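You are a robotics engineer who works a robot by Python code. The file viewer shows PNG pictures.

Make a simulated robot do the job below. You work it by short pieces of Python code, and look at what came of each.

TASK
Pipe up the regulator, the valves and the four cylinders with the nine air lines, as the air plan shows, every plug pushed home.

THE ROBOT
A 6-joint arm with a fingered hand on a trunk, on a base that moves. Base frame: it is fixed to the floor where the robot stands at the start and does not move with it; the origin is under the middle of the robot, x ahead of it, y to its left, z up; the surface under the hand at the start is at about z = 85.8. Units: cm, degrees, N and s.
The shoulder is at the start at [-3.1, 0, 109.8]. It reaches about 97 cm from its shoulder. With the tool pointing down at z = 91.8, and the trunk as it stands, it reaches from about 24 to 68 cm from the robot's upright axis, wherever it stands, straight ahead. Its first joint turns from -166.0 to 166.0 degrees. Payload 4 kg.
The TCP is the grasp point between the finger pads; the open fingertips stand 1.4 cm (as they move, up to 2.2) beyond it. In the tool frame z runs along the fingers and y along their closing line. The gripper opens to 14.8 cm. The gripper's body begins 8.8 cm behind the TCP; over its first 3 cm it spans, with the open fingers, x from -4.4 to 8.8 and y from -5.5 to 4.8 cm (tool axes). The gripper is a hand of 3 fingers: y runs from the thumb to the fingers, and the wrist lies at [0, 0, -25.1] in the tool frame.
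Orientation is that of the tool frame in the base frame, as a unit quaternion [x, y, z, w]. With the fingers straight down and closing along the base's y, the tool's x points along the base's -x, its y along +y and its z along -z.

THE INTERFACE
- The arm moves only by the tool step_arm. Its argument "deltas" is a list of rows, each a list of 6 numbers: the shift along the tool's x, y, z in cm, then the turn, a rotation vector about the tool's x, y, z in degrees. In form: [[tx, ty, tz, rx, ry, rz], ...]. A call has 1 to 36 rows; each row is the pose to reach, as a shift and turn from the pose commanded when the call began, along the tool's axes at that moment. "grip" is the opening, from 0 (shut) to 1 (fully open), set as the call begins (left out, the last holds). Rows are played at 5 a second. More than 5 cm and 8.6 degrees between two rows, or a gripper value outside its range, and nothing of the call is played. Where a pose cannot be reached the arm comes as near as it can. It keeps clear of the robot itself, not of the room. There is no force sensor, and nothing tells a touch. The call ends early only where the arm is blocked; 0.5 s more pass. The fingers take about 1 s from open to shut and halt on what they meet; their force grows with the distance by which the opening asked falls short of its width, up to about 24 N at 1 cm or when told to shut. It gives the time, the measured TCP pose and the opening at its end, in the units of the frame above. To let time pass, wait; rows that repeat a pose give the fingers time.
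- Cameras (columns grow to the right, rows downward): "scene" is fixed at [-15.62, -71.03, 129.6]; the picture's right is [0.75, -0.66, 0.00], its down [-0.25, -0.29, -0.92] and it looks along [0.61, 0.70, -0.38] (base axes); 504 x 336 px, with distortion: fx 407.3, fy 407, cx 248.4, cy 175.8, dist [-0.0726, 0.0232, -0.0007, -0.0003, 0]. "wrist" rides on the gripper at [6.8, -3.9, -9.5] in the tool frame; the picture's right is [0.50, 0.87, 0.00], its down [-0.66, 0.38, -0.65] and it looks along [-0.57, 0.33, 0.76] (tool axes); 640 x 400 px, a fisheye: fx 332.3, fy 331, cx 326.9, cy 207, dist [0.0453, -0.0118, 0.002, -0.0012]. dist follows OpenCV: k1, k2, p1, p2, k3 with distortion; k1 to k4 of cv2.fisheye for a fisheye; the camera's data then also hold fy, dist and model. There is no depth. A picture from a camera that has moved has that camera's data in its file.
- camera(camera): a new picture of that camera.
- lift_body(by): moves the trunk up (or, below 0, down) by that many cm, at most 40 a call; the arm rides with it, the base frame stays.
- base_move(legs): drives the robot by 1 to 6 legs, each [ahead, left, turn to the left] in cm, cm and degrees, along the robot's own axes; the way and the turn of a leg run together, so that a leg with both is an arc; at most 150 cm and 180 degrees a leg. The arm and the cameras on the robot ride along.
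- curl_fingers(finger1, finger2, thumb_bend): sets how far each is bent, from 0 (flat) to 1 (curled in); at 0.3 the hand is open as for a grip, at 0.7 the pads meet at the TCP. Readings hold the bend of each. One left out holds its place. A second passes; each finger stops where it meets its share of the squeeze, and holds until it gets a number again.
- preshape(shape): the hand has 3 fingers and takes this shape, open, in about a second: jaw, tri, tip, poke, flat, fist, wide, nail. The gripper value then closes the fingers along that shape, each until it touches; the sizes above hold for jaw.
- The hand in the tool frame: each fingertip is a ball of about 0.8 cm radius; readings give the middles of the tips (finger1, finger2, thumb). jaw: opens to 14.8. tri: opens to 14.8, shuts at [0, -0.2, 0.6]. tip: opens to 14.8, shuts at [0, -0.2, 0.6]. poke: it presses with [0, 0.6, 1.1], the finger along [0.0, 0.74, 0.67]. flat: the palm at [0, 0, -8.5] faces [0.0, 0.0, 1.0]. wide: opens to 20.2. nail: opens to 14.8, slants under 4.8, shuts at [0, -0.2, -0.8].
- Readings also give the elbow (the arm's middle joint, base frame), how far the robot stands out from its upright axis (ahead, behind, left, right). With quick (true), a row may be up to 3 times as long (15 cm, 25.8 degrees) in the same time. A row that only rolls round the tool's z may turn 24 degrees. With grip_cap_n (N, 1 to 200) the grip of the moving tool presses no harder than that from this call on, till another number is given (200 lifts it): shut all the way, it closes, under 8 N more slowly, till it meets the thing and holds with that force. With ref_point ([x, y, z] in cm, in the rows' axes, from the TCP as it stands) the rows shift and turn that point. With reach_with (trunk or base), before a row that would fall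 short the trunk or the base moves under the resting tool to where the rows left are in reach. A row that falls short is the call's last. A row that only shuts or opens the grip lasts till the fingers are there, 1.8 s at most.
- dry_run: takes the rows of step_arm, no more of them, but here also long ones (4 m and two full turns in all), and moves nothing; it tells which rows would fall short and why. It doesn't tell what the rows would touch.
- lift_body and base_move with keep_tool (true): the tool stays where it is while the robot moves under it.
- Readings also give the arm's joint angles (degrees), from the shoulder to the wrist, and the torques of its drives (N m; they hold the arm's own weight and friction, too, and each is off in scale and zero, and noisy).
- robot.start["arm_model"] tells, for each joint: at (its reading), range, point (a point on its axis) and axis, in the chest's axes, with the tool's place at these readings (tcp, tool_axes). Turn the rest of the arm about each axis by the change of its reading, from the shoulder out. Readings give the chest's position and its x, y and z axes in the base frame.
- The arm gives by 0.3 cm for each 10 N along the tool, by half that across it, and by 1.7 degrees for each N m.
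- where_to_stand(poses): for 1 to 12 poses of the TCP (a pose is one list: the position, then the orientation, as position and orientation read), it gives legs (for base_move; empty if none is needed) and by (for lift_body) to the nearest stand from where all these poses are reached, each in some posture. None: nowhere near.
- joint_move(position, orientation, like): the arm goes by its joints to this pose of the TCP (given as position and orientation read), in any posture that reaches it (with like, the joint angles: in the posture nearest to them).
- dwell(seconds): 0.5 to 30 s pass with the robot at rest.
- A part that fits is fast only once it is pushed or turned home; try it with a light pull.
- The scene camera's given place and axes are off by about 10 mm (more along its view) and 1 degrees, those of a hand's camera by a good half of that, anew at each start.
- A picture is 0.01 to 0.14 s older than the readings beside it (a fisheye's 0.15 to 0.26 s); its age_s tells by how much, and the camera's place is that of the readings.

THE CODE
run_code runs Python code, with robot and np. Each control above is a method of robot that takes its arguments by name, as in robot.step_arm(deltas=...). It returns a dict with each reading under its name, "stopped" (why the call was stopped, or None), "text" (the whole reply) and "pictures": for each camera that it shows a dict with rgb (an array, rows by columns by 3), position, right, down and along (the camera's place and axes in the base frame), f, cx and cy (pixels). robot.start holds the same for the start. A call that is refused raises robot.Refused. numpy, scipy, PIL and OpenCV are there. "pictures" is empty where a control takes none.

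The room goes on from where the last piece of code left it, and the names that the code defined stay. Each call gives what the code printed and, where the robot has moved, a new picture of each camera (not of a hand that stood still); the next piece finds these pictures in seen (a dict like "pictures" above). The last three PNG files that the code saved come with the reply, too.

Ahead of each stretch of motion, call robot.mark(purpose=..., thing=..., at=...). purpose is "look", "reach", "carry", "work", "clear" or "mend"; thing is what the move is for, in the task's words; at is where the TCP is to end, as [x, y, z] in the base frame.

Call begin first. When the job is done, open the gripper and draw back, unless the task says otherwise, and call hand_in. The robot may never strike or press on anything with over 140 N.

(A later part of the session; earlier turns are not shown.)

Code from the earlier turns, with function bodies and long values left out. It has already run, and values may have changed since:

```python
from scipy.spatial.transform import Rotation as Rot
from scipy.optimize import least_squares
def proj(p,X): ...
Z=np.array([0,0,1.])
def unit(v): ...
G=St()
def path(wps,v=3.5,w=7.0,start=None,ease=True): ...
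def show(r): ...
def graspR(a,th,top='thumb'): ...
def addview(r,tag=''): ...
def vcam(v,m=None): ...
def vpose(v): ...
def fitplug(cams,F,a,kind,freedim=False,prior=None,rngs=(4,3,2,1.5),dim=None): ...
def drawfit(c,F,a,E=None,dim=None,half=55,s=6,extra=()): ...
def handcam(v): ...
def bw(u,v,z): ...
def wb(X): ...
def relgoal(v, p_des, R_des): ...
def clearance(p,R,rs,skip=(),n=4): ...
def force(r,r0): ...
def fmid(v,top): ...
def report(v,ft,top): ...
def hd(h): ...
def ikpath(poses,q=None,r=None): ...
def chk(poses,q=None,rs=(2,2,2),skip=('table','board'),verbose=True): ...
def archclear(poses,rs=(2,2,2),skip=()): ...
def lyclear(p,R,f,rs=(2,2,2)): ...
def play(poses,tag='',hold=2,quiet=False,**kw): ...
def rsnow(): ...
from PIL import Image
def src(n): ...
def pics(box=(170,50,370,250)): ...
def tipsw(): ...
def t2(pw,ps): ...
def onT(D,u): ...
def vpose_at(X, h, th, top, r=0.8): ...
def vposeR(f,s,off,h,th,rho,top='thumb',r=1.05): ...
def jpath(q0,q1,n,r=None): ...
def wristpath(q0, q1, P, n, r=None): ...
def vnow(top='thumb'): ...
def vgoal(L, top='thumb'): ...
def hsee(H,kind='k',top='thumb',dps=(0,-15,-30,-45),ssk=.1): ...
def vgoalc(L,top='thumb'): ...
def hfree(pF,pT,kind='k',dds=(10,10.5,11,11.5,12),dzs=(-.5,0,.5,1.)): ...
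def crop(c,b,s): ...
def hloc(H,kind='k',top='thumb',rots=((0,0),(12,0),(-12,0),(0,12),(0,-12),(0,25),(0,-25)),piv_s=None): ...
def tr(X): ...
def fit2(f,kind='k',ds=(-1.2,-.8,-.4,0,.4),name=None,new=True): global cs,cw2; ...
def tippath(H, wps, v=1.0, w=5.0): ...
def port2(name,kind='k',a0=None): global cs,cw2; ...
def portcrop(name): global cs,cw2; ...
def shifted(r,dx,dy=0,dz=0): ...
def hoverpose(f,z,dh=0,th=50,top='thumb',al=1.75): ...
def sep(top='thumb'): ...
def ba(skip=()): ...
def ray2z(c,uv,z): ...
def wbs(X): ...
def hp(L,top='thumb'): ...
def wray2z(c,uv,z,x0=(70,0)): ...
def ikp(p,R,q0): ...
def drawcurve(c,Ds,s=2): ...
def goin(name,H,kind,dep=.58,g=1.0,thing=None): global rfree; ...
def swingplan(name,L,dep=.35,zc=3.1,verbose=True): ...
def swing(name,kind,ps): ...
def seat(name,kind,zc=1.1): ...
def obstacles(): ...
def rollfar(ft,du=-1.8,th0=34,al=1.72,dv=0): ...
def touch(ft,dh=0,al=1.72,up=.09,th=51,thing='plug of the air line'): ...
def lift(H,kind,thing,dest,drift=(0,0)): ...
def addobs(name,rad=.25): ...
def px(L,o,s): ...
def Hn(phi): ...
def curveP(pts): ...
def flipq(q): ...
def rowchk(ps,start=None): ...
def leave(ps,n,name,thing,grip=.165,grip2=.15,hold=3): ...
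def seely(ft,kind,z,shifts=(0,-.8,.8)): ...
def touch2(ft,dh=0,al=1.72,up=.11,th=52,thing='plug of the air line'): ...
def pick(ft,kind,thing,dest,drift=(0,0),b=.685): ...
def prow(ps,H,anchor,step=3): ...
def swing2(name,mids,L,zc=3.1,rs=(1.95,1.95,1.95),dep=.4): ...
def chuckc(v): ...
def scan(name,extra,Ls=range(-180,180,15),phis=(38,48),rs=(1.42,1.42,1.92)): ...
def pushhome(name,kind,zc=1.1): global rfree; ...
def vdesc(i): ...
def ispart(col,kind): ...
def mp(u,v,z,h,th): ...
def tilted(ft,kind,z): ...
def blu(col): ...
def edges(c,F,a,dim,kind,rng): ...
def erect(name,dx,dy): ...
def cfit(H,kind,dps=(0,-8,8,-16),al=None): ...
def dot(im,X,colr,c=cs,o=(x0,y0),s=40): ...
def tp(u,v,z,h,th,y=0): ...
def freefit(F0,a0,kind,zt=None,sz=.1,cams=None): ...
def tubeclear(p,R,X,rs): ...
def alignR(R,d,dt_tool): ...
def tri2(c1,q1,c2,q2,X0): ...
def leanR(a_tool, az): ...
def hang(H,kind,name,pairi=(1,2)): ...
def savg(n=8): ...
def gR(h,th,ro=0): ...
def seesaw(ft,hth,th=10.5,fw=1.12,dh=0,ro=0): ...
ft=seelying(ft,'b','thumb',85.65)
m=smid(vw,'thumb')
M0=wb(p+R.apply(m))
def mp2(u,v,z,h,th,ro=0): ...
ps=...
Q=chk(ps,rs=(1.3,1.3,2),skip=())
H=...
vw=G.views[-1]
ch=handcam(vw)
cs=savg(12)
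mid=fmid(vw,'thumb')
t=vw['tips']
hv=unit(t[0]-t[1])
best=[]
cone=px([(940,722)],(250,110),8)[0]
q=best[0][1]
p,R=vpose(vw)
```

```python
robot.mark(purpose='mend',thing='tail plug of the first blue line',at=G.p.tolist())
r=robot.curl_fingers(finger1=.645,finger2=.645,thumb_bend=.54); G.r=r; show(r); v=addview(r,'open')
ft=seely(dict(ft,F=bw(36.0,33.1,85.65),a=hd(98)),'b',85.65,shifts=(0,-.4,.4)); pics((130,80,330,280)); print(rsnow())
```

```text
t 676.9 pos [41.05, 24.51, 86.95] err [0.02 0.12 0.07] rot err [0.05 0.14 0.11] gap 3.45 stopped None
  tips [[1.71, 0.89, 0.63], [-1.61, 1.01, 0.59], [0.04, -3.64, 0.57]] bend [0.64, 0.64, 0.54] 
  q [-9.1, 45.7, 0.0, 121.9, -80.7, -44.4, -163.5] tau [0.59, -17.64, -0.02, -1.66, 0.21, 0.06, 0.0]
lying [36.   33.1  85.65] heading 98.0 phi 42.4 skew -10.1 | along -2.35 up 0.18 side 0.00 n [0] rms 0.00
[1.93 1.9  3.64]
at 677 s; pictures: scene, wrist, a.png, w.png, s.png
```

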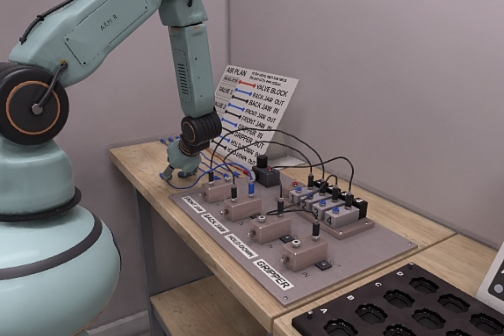

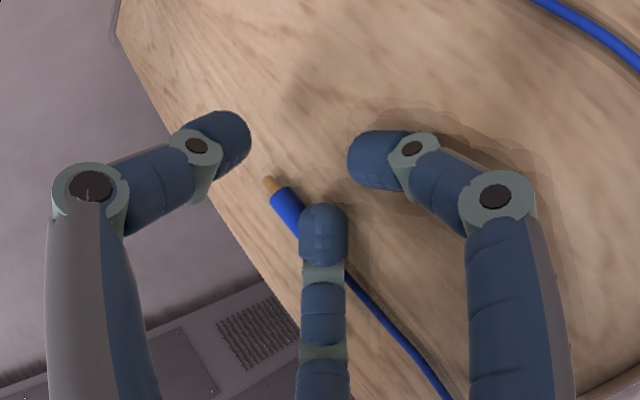

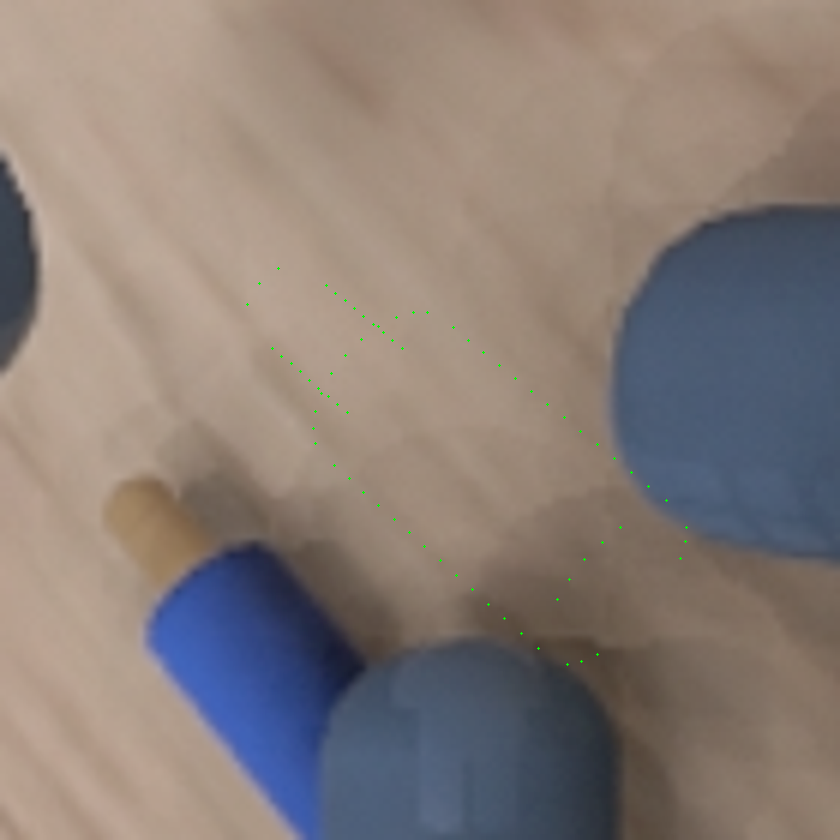

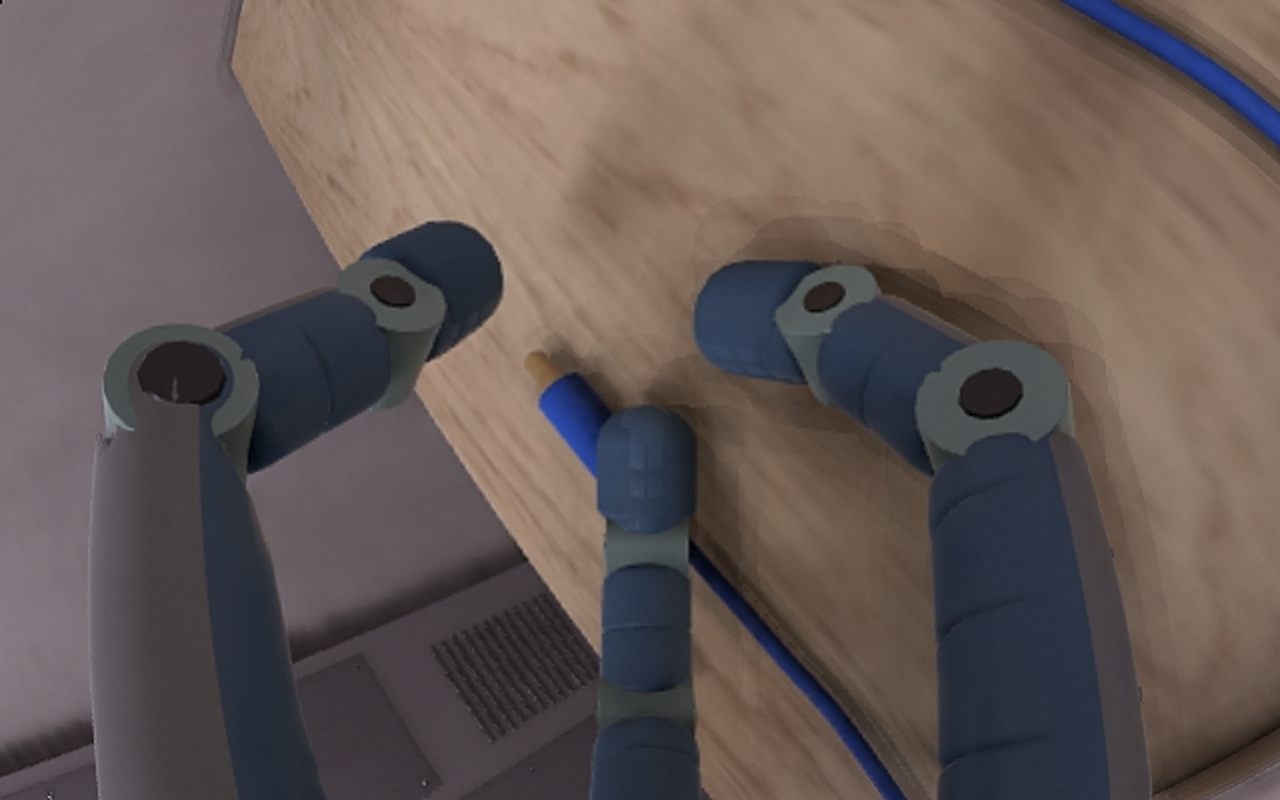

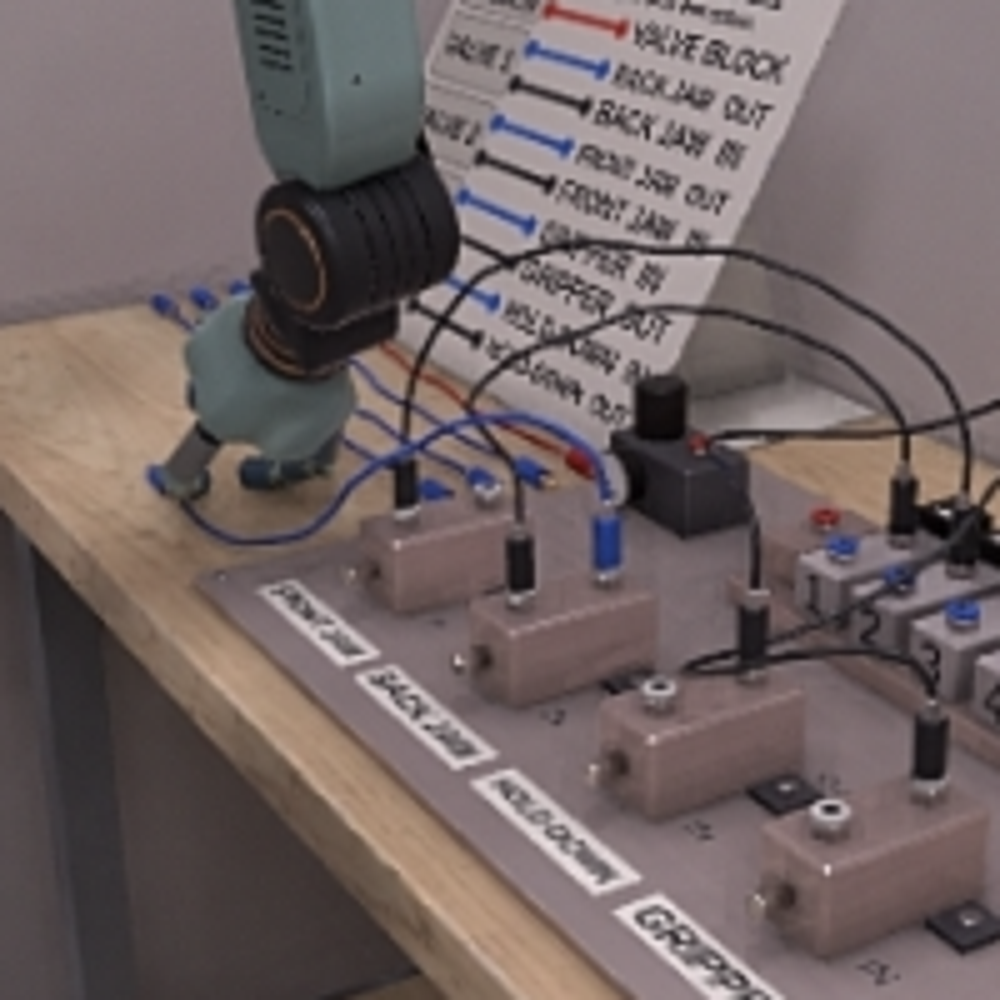

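```python
c=vcam(G.views[-1]); A_=ray2z(c,np.array([278,193.]),85.65); B_=ray2z(c,np.array([268,180.]),85.65); print(wb(A_),wb(B_))
ft=seely(dict(ft,F=A_,a=hd(92)),'b',85.65,shifts=(0,-.4,.4))
def ringpose(ft,hth,th=6.0,fw=1.12,dh=0,tt=None):
    a0=unit([ft['a'][0],ft['a'][1],0]); a=Rot.from_euler('z',dh,degrees=True).apply(a0); R=graspR(a,th); t=np.array(G.views[-1]['tips'][2] if tt is None else tt); t[0]=0
    return ft['F']+a0*fw+Z*hth-R.apply(t),R
ph,Rh=ringpose(ft,2.9,th=8); qh=ikp(ph,Rh,[-28,35,0,112,5,25,130])[:7]; print(np.round(qh))
qa=np.array(G.r['joint angles'])
pts=[G.p,G.p+bw(0,.3,3),G.p+bw(-1,1,6.5),ph+bw(.6,0,3),ph]
ps=wristpath(qa,qh,curveP(pts),28); rowchk(ps); Q=chk(ps,rs=(2,2,3.7),skip=()); print(archclear(ps)[:2])
for j in range(0,len(ps),3): print(j,np.round(wb(ps[j][0]),1),np.round(wb(ps[j][1].apply([0,0,1])),2),np.round(Q[j,:7]),clearance(*ps[j],(2,2,3.7),(),1))
```

```text
[ 4605.25 -2521.17    85.65] [ 4710.15 -2541.73    85.65]
lying [ 4605.25 -2521.17    85.65] heading 92.0 phi 42.8 skew -4.1 | along 2709.85 up -312.24 side 4454.52 n [0] rms 0.00
[36. 93.  0. -2.  1.  8. 87.]
max row 291.0 cm 168.8 deg
rows 28 end q [  38.   75.    0.   25. -180.   13.  -10.] min margin [126.  25.  99.  -6. -23.  72. -20.] min q6 1 max step 148 err 5154.87 clear ((-65.16, 'body', 'wall'), 2)
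[(0.4, 'wrist', 'K2', 1), (0.8, 'wrist', 'K1', 1)]
0 [40.4 29.1 93.4] [ 0.12  0.74 -0.67] [  -6.   37.    0.  125.  -79.  -43. -158.] [(6.34, 'f1.2', 'table')]
3 [248.4 -87.2  93.4] [0.15 0.84 0.51] [  25.   93.    0.    7.  -47.   -7. -144.] [(39.24, 'wrist', 'wall')]
6 [ 707.7 -344.    93.4] [ 0.24  0.38 -0.89] [  35.   90.    0.   -3. -137.   -1.  -68.] [(519.16, 'wrist', 'wall')]
9 [1342.4 -698.9   93.3] [ 0.68  0.42 -0.6 ] [  37.   75.    0.   25. -180.   10.  -12.] [(1229.83, 'wrist', 'wall')]
12 [ 2077.  -1109.7    93.2] [ 0.91  0.41 -0.02] [  37.   76.    0.   25. -180.   12.  -13.] [(2064.46, 'wrist', 'wall')]
15 [ 2835.8 -1534.     93. ] [-0.27 -0.31 -0.91] [  37.   75.    0.   25. -180.   13.  -12.] [(2949.41, 'f1.0', 'wall')]
18 [ 3543.1 -1929.5    92.8] [-0.31  0.42  0.85] [  38.   75.    0.   25. -180.   13.  -11.] [(3760.5, 'f2.1', 'wall')]
21 [ 4123.4 -2253.9    92.5] [0.05 0.84 0.54] [  38.   75.    0.   25. -180.   13.  -11.] [(4424.03, 'f2.0', 'wall')]
24 [ 4500.8 -2465.     92. ] [ 0.95 -0.04 -0.3 ] [  38.   75.    0.   25. -180.   13.  -11.] [(4833.71, 'wrist', 'wall')]
27 [ 4605.3 -2523.7    88.6] [-0.08 -0.62  0.78] [  38.   75.    0.   25. -180.   13.  -10.] [(4969.63, 'wrist', 'wall')]
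at 677 s; pictures: a.png
```

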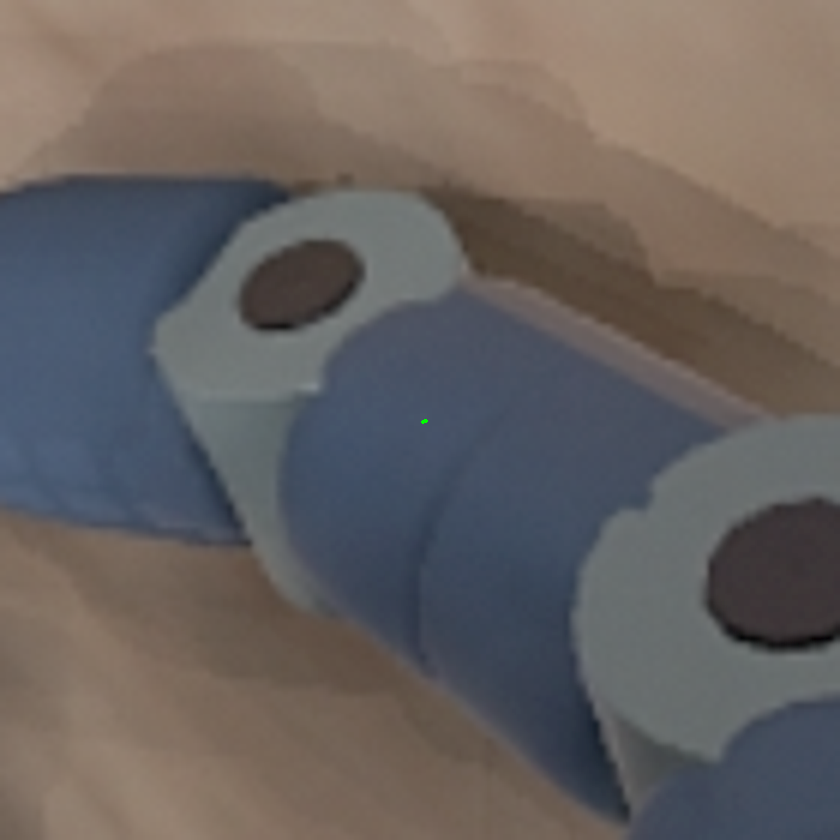

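```python
def ray2z(c,uv,z):
    o=np.array(c['position']); uv=np.array(uv,float); al=np.array(c['along']); rt=np.array(c['right']); dn=np.array(c['down'])
    so=least_squares(lambda x:proj(c,o+(al+rt*x[0]+dn*x[1])*20)-uv,[0,0]); d=al+rt*so.x[0]+dn*so.x[1]; return o+d*(z-o[2])/d[2]
A_=ray2z(c,[278,193.],85.65); B_=ray2z(c,[268,180.],85.65); print(wb(A_),wb(B_))
ft=seely(dict(ft,F=A_,a=hd(92)),'b',85.65,shifts=(0,-.4,.4))
ph,Rh=ringpose(ft,2.9,th=8); qh=ikp(ph,Rh,[-28,35,0,112,5,25,130])[:7]; print(np.round(qh))
pts=[G.p,G.p+bw(0,.3,3),G.p+bw(-1,1,6.5),ph+bw(.6,0,3),ph]
ps=wristpath(qa,qh,curveP(pts),28); rowchk(ps); Q=chk(ps,rs=(2,2,3.7),skip=()); print(archclear(ps)[:2])
for j in range(0,len(ps),3): print(j,np.round(wb(ps[j][0]),1),np.round(wb(ps[j][1].apply([0,0,1])),2),np.round(Q[j,:7]),clearance(*ps[j],(2,2,3.7),(),1))
```

```text
[33.38 33.75 85.65] [33.39 34.64 85.65]
lying [33.35 33.56 85.63] heading 91.4 phi 42.2 skew -3.5 | along -2.85 up 0.37 side -2.89 n [44] rms 0.33
[-29.  35.   0. 117.  13.  20. 115.]
max row 0.6 cm 14.5 deg
rows 28 end q [-29.  35.   0. 117.  13.  20. 116.] min margin [132.  73.  99.  16.  85.  72.  14.] min q6 0 max step 13 err 0.02 clear ((-0.08, 'f1.2', 'table'), 0)
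[(0.6, 'wrist', 'K2', 0), (4.2, 'wrist', 'K1', 0)]
0 [36.4 30.9 87.1] [-0.    0.72 -0.7 ] [ -10.   45.    0.  123.  -79.  -43. -158.] [(-0.08, 'f1.2', 'table')]
3 [36.4 31.  88.5] [ 0.1   0.65 -0.76] [ -13.   40.    0.  127.  -68.  -36. -127.] [(0.89, 'f1.1', 'table')]
6 [36.4 31.2 89.8] [ 0.18  0.57 -0.8 ] [-18.  35.   0. 130. -58. -29. -96.] [(2.33, 'f1.2', 'table')]
9 [36.2 31.5 91.4] [ 0.24  0.49 -0.84] [-22.  31.   0. 131. -48. -22. -65.] [(4.2, 'f1.2', 'table')]
12 [35.8 31.8 92.9] [ 0.28  0.42 -0.86] [-26.  28.   0. 131. -37. -15. -34.] [(5.37, 'th.2', 'table')]
15 [35.3 31.8 93.3] [ 0.28  0.35 -0.89] [-29.  27.   0. 130. -27.  -7.  -3.] [(5.37, 'th.2', 'table')]
18 [34.4 31.2 92.3] [ 0.25  0.26 -0.93] [-31.  27.   0. 128. -12.  -0.  23.] [(4.64, 'th.2', 'table')]
21 [33.8 31.  91.1] [ 0.18  0.19 -0.97] [-32.  30.   0. 125.  -6.   7.  59.] [(4.14, 'th.2', 'table')]
24 [33.5 30.9 89.8] [ 0.09  0.15 -0.99] [-31.  32.   0. 121.   4.  14.  90.] [(2.99, 'f2.2', 'table')]
27 [33.4 31.  88.6] [-0.    0.14 -0.99] [-29.  35.   0. 117.  13.  20. 116.] [(2.0, 'f2.2', 'table')]
at 677 s; pictures: a.png
```

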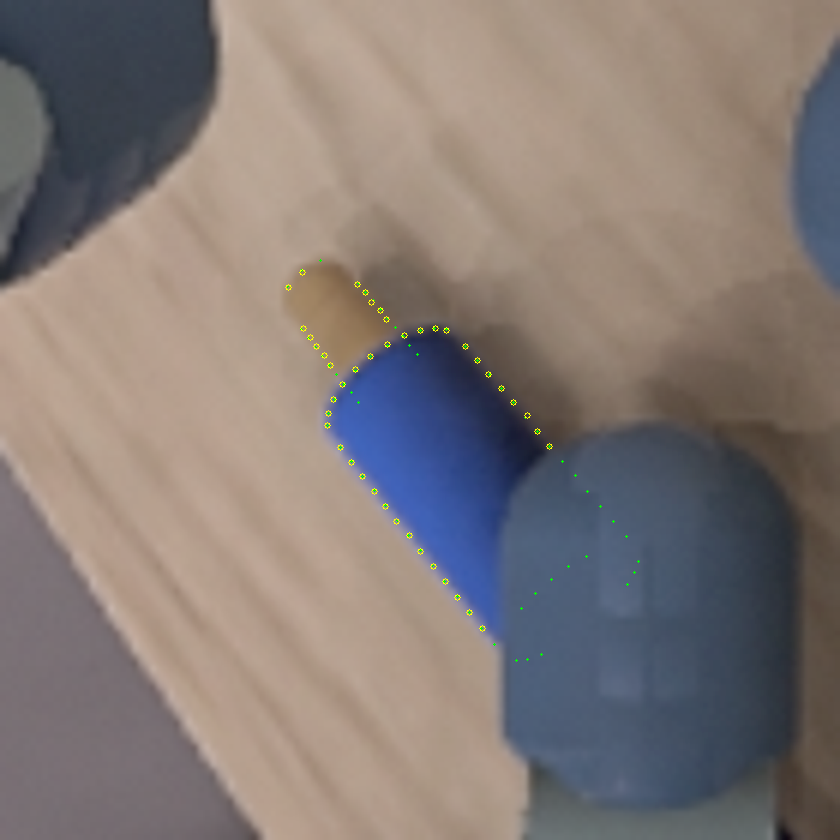

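```python
p0=G.p+Z*2.4; ps0=[(G.p+Z*1.0,G.R),(p0,G.R)]; qa=ikpath(ps0)[-1][:7]
ph,Rh=ringpose(ft,2.3,th=7); qh=ikp(ph,Rh,[-28,35,0,112,5,25,130])[:7]
pts=[p0,p0+bw(-.4,.3,2.0),p0+bw(-1.5,.5,3),ph+bw(.4,0,1.6),ph]
ps=ps0+wristpath(qa,qh,curveP(pts),26); rowchk(ps); Q=chk(ps[2:],rs=(2,2,3.7),skip=()); print(min(lyclear(p,R,ft,(2,2,3.7)) for p,R in ps[2:]))
robot.mark(purpose='mend',thing='tail plug of the first blue line',at=ph.tolist())
play(ps,tag='hover',hold=3,quick=True)
ft=seely(ft,'b',85.65,shifts=(0,-.4,.4)); vw=G.views[-1]; p,R=vpose(vw); print([np.round(wb(p+R.apply(t)),2) for t in vw['tips']])
```

```text
max row 1.4 cm 15.5 deg
rows 26 end q [-30.  36.   0. 116.  10.  20. 118.] min margin [132.  77.  99.  15.  83.  72.  17.] min q6 1 max step 15 err 0.02 clear ((1.48, 'f2.2', 'table'), 25)
(1.16, 'f2.2')
t 683.3 pos [38.06, 25.13, 88.23] err [-0.04  0.11  0.18] rot err [0.01 0.04 0.03] gap 3.47 stopped None
  tips [[1.71, 0.89, 0.63], [-1.64, 0.99, 0.55], [0.04, -3.64, 0.57]] bend [0.64, 0.64, 0.54] 
  q [-29.8, 35.8, 0.0, 116.5, 10.0, 20.0, 118.6] tau [-0.66, -19.01, -0.02, -3.75, -0.07, -0.23, -0.01]
lying [33.35 33.67 85.64] heading 89.1 phi 83.1 skew 2.3 | along -3.42 up 1.78 side -0.13 n [65] rms 0.31
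[array([35.1 , 30.34, 87.38]), array([31.75, 30.15, 87.45]), array([33.32, 34.79, 88.  ])]
at 683 s; pictures: scene, wrist, a.png
```

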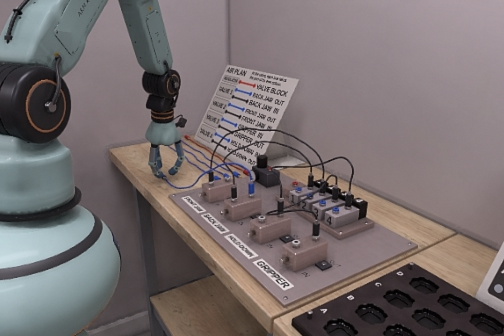

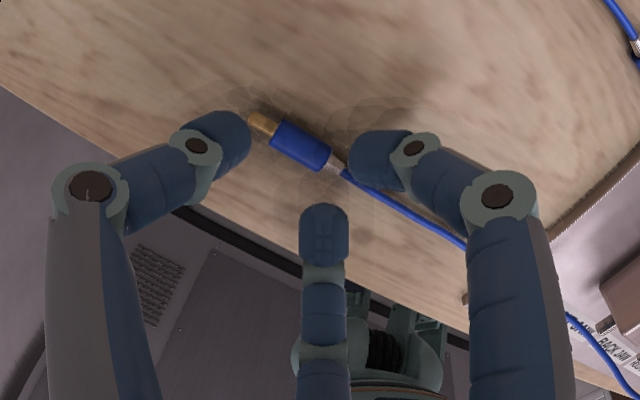

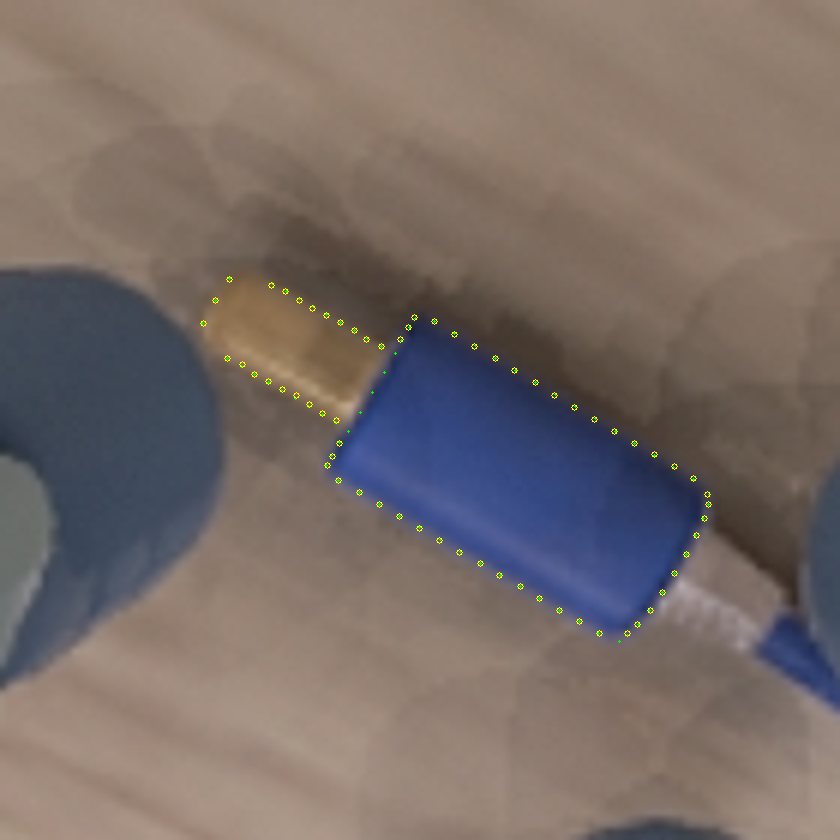

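```python
r0=G.r; vw=G.views[-1]
pA=relgoal(vw,*ringpose(ft,1.4,th=5.7)); pB=relgoal(vw,*ringpose(ft,.66,th=5.7))
robot.mark(purpose='reach',thing='tail plug of the first blue line',at=pB[0].tolist())
play([((G.p+pA[0])/2+(pA[0]-G.p)*[.4,.4,0],pA[1]),pA]+path([pB],v=.25,start=pA,ease=False),tag='seesaw',hold=2); print(force(G.r,r0))
f2=tilted(ft,'b',85.62); vw=G.views[-1]; p,R=vpose(vw); print([np.round(wb(p+R.apply(t)),2) for t in vw['tips']])
```

```text
t 685.2 pos [37.93, 25.28, 86.58] err [-0.11  0.25  0.14] rot err [0.01 0.24 0.04] gap 3.4 stopped None
  tips [[1.6, 0.99, 0.58], [-1.73, 0.99, 0.5], [-0.02, -3.66, 0.51]] bend [0.64, 0.64, 0.54] 
  q [-30.5, 38.2, 0.0, 115.4, 6.8, 19.4, 124.4] tau [-0.89, -17.75, 0.06, -3.01, -0.06, -0.06, 0.09]
[ 0.7  -0.04  2.4 ]
tilted [33.27 33.61 85.66] heading 87.7 pitch -12.6 phi 71.7 skew 1.5 | along -3.28 up -0.42 side -0.02 n [58] rms 0.53
[array([34.82, 30.3 , 85.93]), array([31.49, 30.34, 86.02]), array([33.27, 34.95, 86.46])]
at 686 s; pictures: scene, wrist, a.png
```

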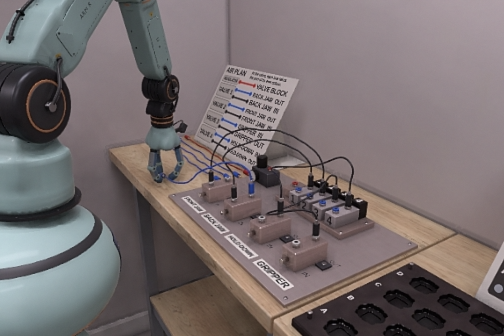

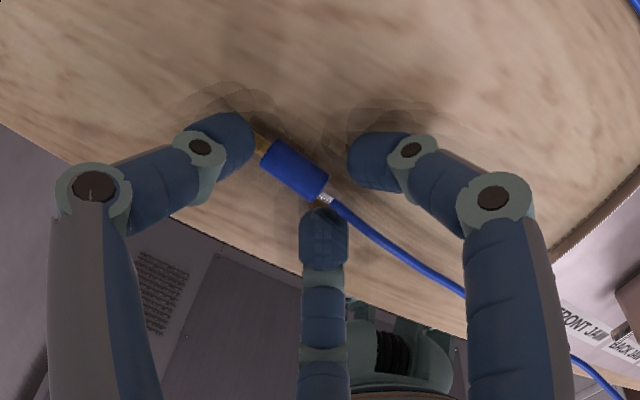

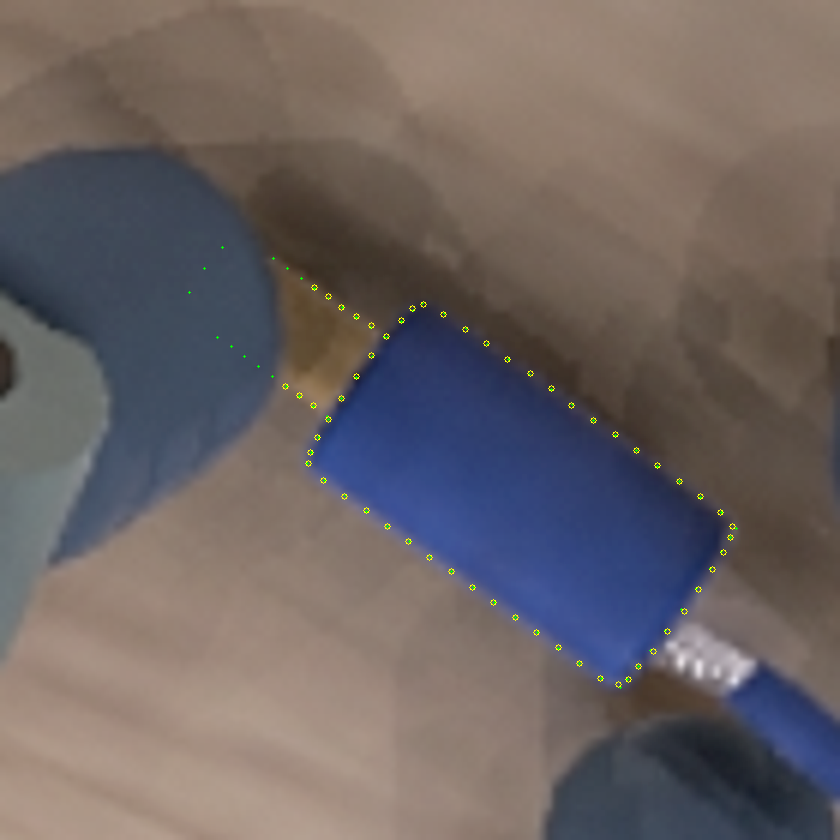

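```python
def about(Pw,rv,dp=(0,0,0)):
    # turn the commanded pose about the world point Pw (as measured) by rotation vector rv (deg)
    p,R=vpose(G.views[-1]); c=np.asarray(Pw)+(G.p-p); Q=Rot.from_rotvec(np.radians(rv)); return c+Q.apply(G.p-c)+np.asarray(dp),Q*G.R
l=np.cross(Z,hd(88)); Tb=p+R.apply(vw['tips'][2])
pg=about(Tb,-l*1.5,bw(0,-.1,-.05)); print([np.round(wb(pg[0]+(p-G.p)+pg[1].apply(t)),2) for t in vw['tips']])
if (pg[0]+(p-G.p)+pg[1].apply(vw['tips'][0]))[2]<85.9:
    play([pg],tag='lower',hold=1)
    r=robot.curl_fingers(finger1=.70,finger2=.70); G.r=r; show(r); v=addview(r,'under'); print(force(r,r0))
    f3=tilted(f2,'b',85.62)
```

```text
[array([34.82, 30.22, 85.77]), array([31.49, 30.26, 85.84]), array([33.27, 34.85, 86.41])]
t 687.8 pos [37.84, 25.07, 86.58] err [-0.18  0.14  0.29] rot err [-0.1   0.3   0.03] gap 3.54 stopped None
  tips [[1.7, 1.05, 0.58], [-1.58, 0.78, 0.68], [0.05, -3.82, 0.63]] bend [0.64, 0.65, 0.54] 
  q [-29.8, 37.7, 0.0, 116.6, 10.6, 17.9, 120.1] tau [-0.24, -15.19, 0.12, -3.83, -0.16, -0.82, 0.12]
t 689.1 pos [37.8, 25.04, 86.63] err [-0.22  0.11  0.34] rot err [-0.11  0.18  0.14] gap 3.16 stopped None
  tips [[0.97, 0.8, 0.74], [-0.81, 0.31, 0.79], [0.05, -3.82, 0.63]] bend [0.67, 0.69, 0.54] 
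  q [-29.8, 37.6, 0.0, 116.7, 10.6, 17.8, 120.1] tau [-0.03, -14.69, 0.17, -4.59, 0.01, -1.07, 0.01]
[-3.25 -3.07 11.39]
tilted [32.96 33.74 85.65] heading 93.1 pitch 8.9 phi 91.9 skew -3.9 | along -3.14 up 0.63 side -0.08 n [45] rms 0.69
at 690 s; pictures: scene, wrist, a.png
```

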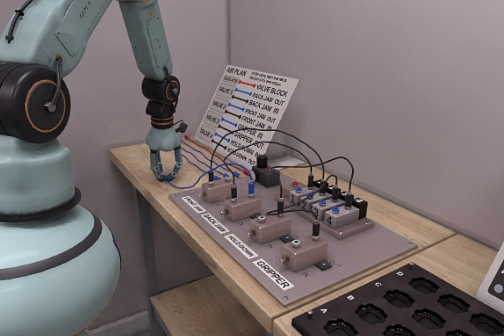

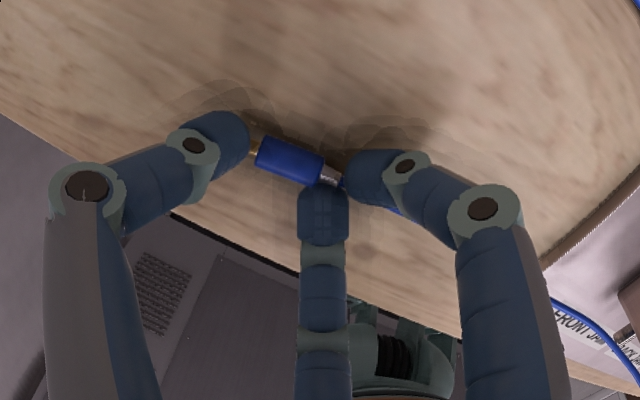

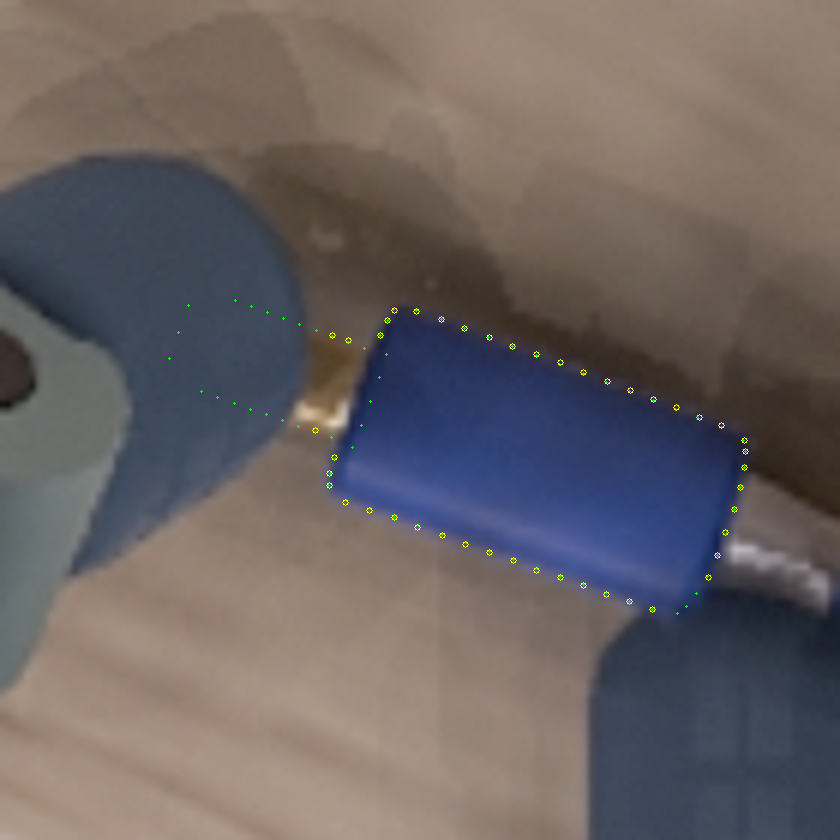

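```python
Image.fromarray(np.hstack([crop(G.views[i]['w'],(210,90,390,240),4) for i in (-3,-2,-1)])).save('a.png')
ft=seely(dict(ft,F=bw(32.96,33.74,85.65),a=hd(100)),'b',85.65,shifts=(0,-.3,.3)); Image.open('a.png').save('b.png')
Image.fromarray(np.hstack([crop(G.views[i]['w'],(210,90,390,240),4) for i in (-3,-2,-1)])).save('a.png')
```

```text
lying [32.95 33.72 85.65] heading 99.0 phi 83.2 skew -9.8 | along -3.17 up 0.15 side 0.24 n [50] rms 0.37
at 690 s; pictures: b.png
```

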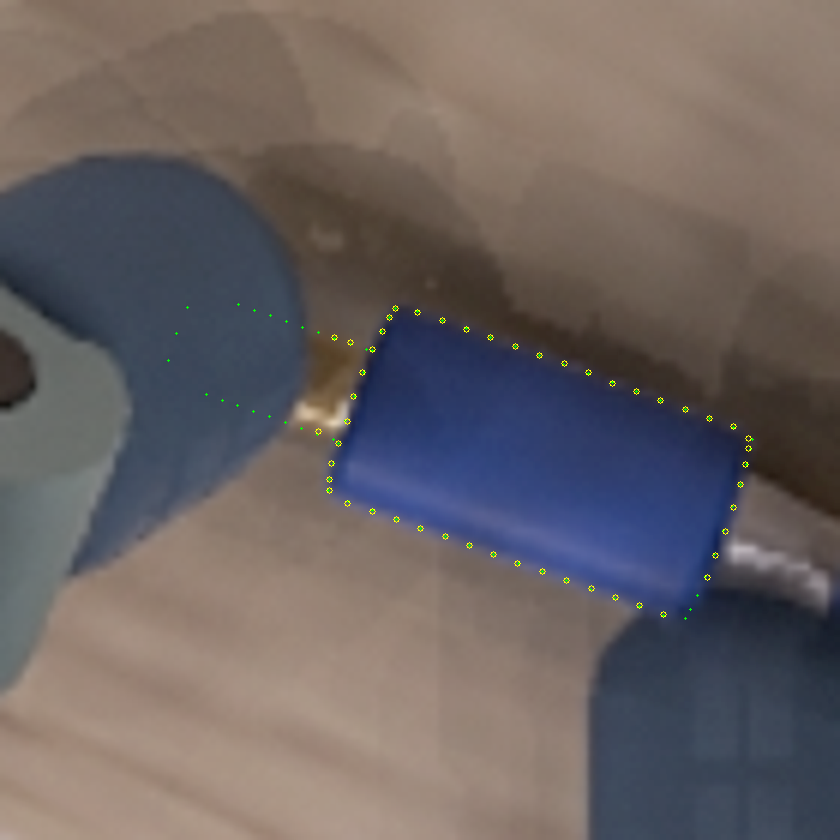

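```python
Image.fromarray(np.hstack([crop(G.views[i]['w'],(210,90,390,240),4) for i in (-3,-2,-1)])).save('c.png')
```

```text
at 690 s; pictures: none, as the robot has not moved
```

```python
Image.fromarray(np.hstack([crop(G.views[i]['w'],(210,90,390,240),3) for i in (-3,-2,-1)])).save('d.png')
```

```text
at 690 s; pictures: d.png
```

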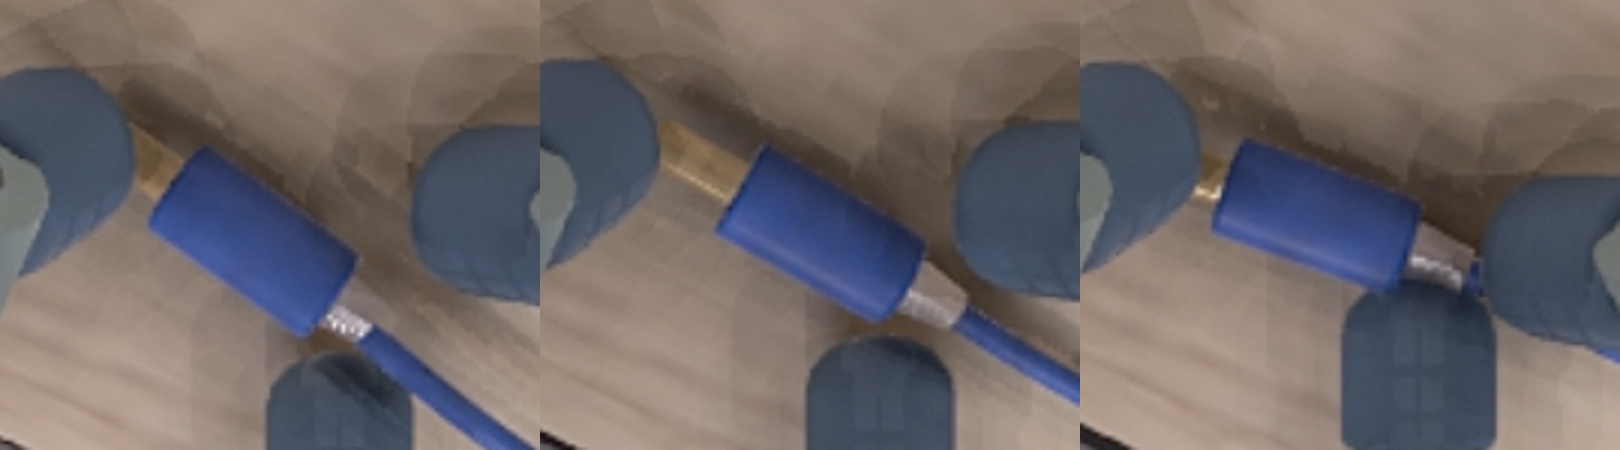

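```python
robot.mark(purpose='mend',thing='tail plug of the first blue line',at=G.p.tolist())
r=robot.curl_fingers(finger1=.645,finger2=.645); G.r=r
play([(G.p+Z*.7,G.R),(G.p+Z*1.25,G.R)],tag='up',hold=2)
ft=seely(dict(ft,a=hd(95)),'b',85.65,shifts=(0,-.3,.3)); vw=G.views[-1]; p,R=vpose(vw); print([np.round(wb(p+R.apply(t)),2) for t in vw['tips']])
```

```text
t 691.8 pos [38.0, 25.16, 87.65] err [-0.02  0.23  0.11] rot err [ 0.1  -0.07  0.12] gap 3.52 stopped None
  tips [[1.62, 0.91, 0.65], [-1.75, 0.88, 0.71], [-0.02, -3.81, 0.56]] bend [0.64, 0.63, 0.54] 
  q [-29.9, 36.4, 0.0, 116.8, 10.2, 18.6, 120.6] tau [-0.56, -18.33, -0.1, -3.81, 0.04, -0.21, 0.02]
lying [33.04 33.59 85.7 ] heading 95.0 phi 82.7 skew -5.8 | along -3.23 up 1.11 side 0.09 n [64] rms 0.41
[array([34.92, 30.32, 86.84]), array([31.55, 30.41, 86.78]), array([33.35, 35.01, 87.52])]
at 692 s; pictures: scene, wrist, a.png
```

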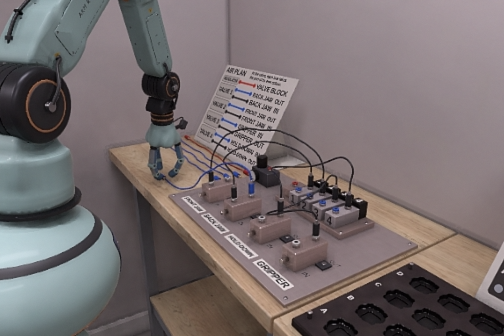

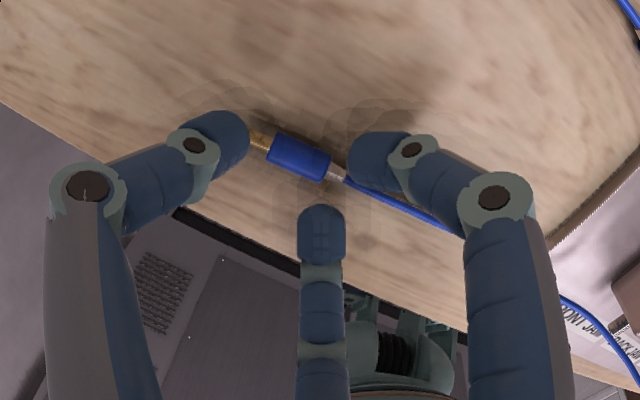

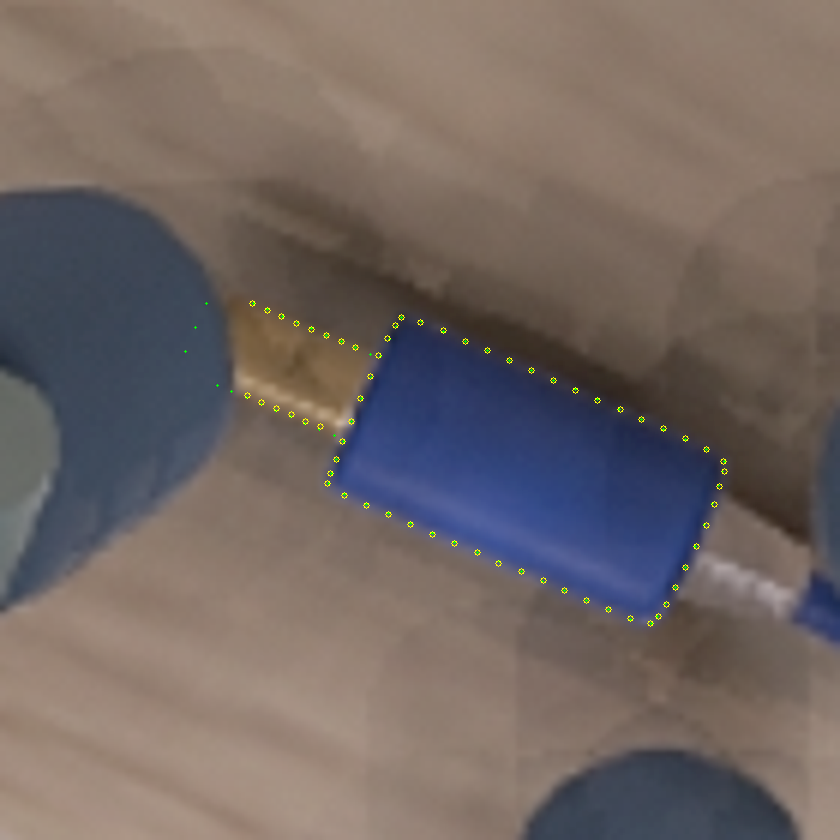

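```python
r0=G.r; vw=G.views[-1]; ft['F'][2]=85.67
pA=relgoal(vw,*ringpose(ft,1.35,th=5.5,fw=.92)); pB=relgoal(vw,*ringpose(ft,.68,th=5.5,fw=.92))
robot.mark(purpose='reach',thing='tail plug of the first blue line',at=pB[0].tolist())
play([pA,pA]+path([pB],v=.25,start=pA,ease=False),tag='seesaw',hold=2); print(force(G.r,r0))
f2=tilted(ft,'b',85.64); vw=G.views[-1]; p,R=vpose(vw); print([np.round(wb(p+R.apply(t)),2) for t in vw['tips']])
```

```text
t 693.7 pos [37.81, 24.59, 86.59] err [-0.11  0.14  0.11] rot err [ 0.19  0.1  -0.4 ] gap 3.38 stopped None
  tips [[1.66, 1.05, 0.59], [-1.59, 0.88, 0.57], [-0.01, -3.58, 0.58]] bend [0.64, 0.64, 0.54] 
  q [-29.6, 38.0, 0.0, 115.7, 7.9, 19.8, 117.0] tau [-0.25, -17.87, -0.17, -3.42, -0.11, -0.07, 0.07]
[-0.17  1.25  0.52]
tilted [33.01 33.2  85.63] heading 92.2 pitch -11.2 phi 73.2 skew 2.4 | along -3.59 up -0.49 side -0.24 n [54] rms 0.51
[array([35.01, 29.64, 85.83]), array([31.76, 29.55, 85.87]), array([32.98, 34.1 , 86.29])]
at 694 s; pictures: scene, wrist, a.png
```

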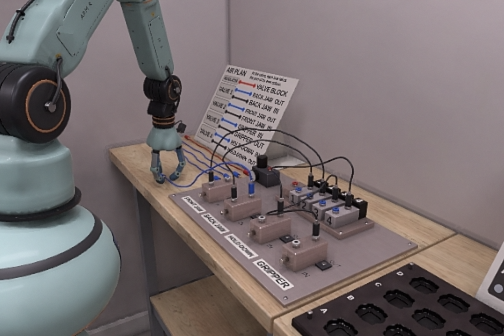

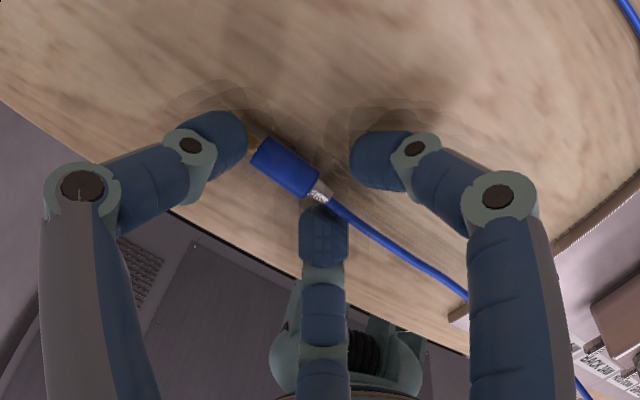

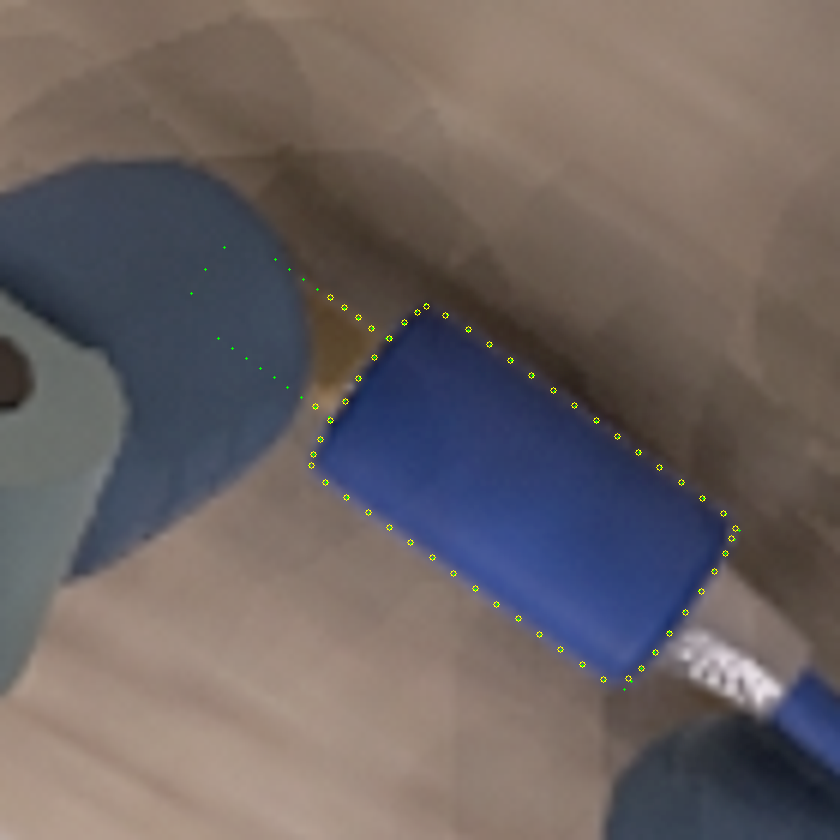

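```python
r=robot.curl_fingers(finger1=.70,finger2=.70); G.r=r; show(r); v=addview(r,'under'); print(force(r,r0))
f3=tilted(f2,'b',85.62); print(sep())
```

```text
t 697.5 pos [37.96, 24.43, 86.73] err [ 0.04 -0.02  0.25] rot err [ 0.08  0.22 -0.28] gap 2.58 stopped None
  tips [[0.65, 0.35, 0.58], [-1.23, 0.63, 0.8], [-0.01, -3.58, 0.58]] bend [0.7, 0.67, 0.55] 
  q [-29.6, 37.8, 0.0, 115.7, 7.7, 20.0, 117.1] tau [-0.99, -16.38, -0.11, -2.87, 0.21, -0.29, 0.02]
[ 0.56 -1.61  5.13]
tilted [33.01 33.31 85.64] heading 93.7 pitch -1.8 phi 82.6 skew 0.9 | along -3.29 up 0.30 side 0.14 n [26] rms 0.37
1.91
at 698 s; pictures: scene, wrist, a.png
```

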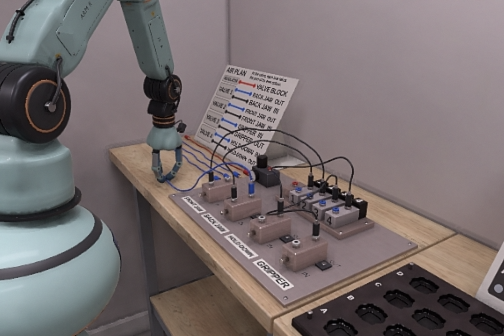

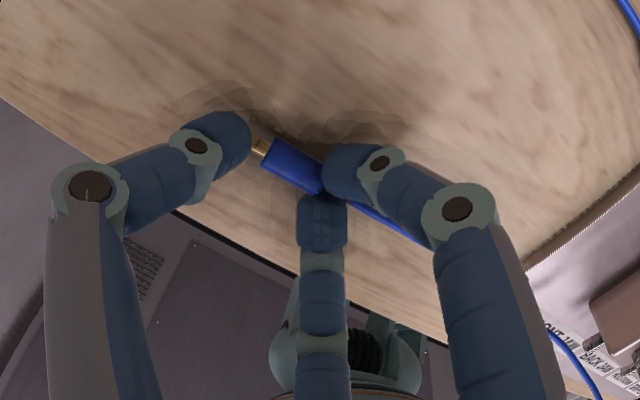

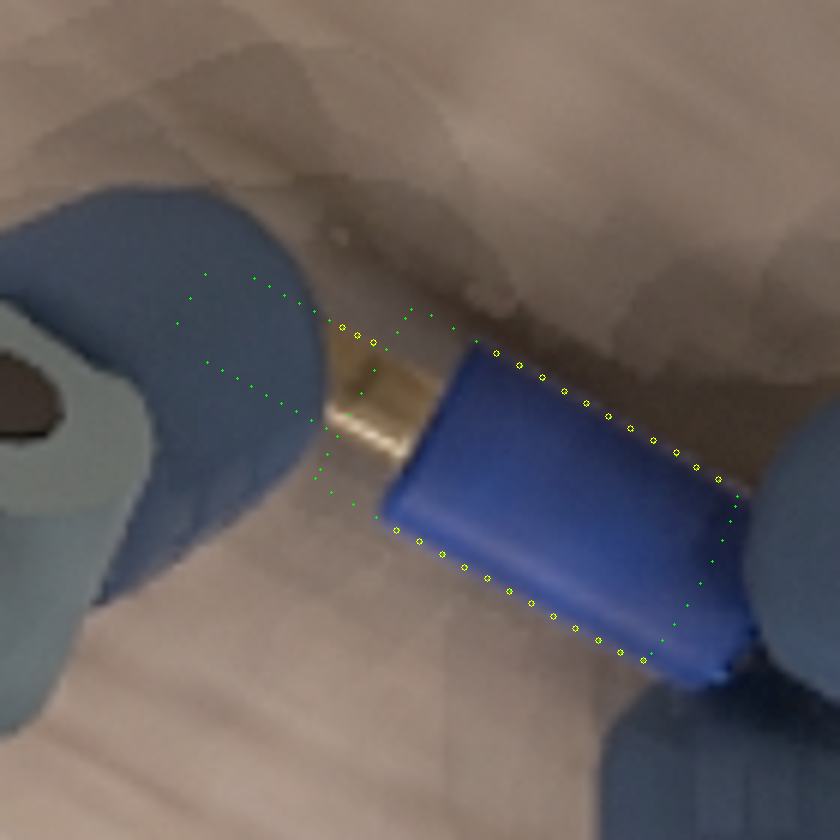

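```python
robot.mark(purpose='mend',thing='tail plug of the first blue line',at=G.p.tolist())
r=robot.curl_fingers(finger1=.652,finger2=.652); G.r=r
play([(G.p+Z*.6+bw(0,-.15,0),G.R),(G.p+Z*.95+bw(0,-.4,0),G.R)],tag='up',hold=2)
ft=seely(dict(ft,F=bw(33.0,32.8,85.65),a=hd(94)),'b',85.65,shifts=(0,-.3,.3)); vw=G.views[-1]; p,R=vpose(vw); print([np.round(wb(p+R.apply(t)),2) for t in vw['tips']])
```

```text
t 699.9 pos [37.88, 24.21, 87.5] err [0.02 0.15 0.07] rot err [ 0.08  0.21 -0.05] gap 3.39 stopped None
  tips [[1.51, 0.89, 0.59], [-1.39, 0.75, 0.64], [-0.02, -3.81, 0.59]] bend [0.65, 0.65, 0.54] 
  q [-29.3, 36.6, 0.0, 116.4, 7.6, 20.6, 117.0] tau [-0.21, -19.21, -0.06, -3.55, 0.03, -0.25, 0.01]
lying [32.74 33.08 85.67] heading 98.8 phi 84.6 skew -4.0 | along -3.76 up 1.06 side -0.13 n [52] rms 0.46
[array([34.9 , 29.43, 86.73]), array([32.  , 29.33, 86.71]), array([32.99, 33.96, 87.19])]
at 700 s; pictures: scene, wrist, a.png
```

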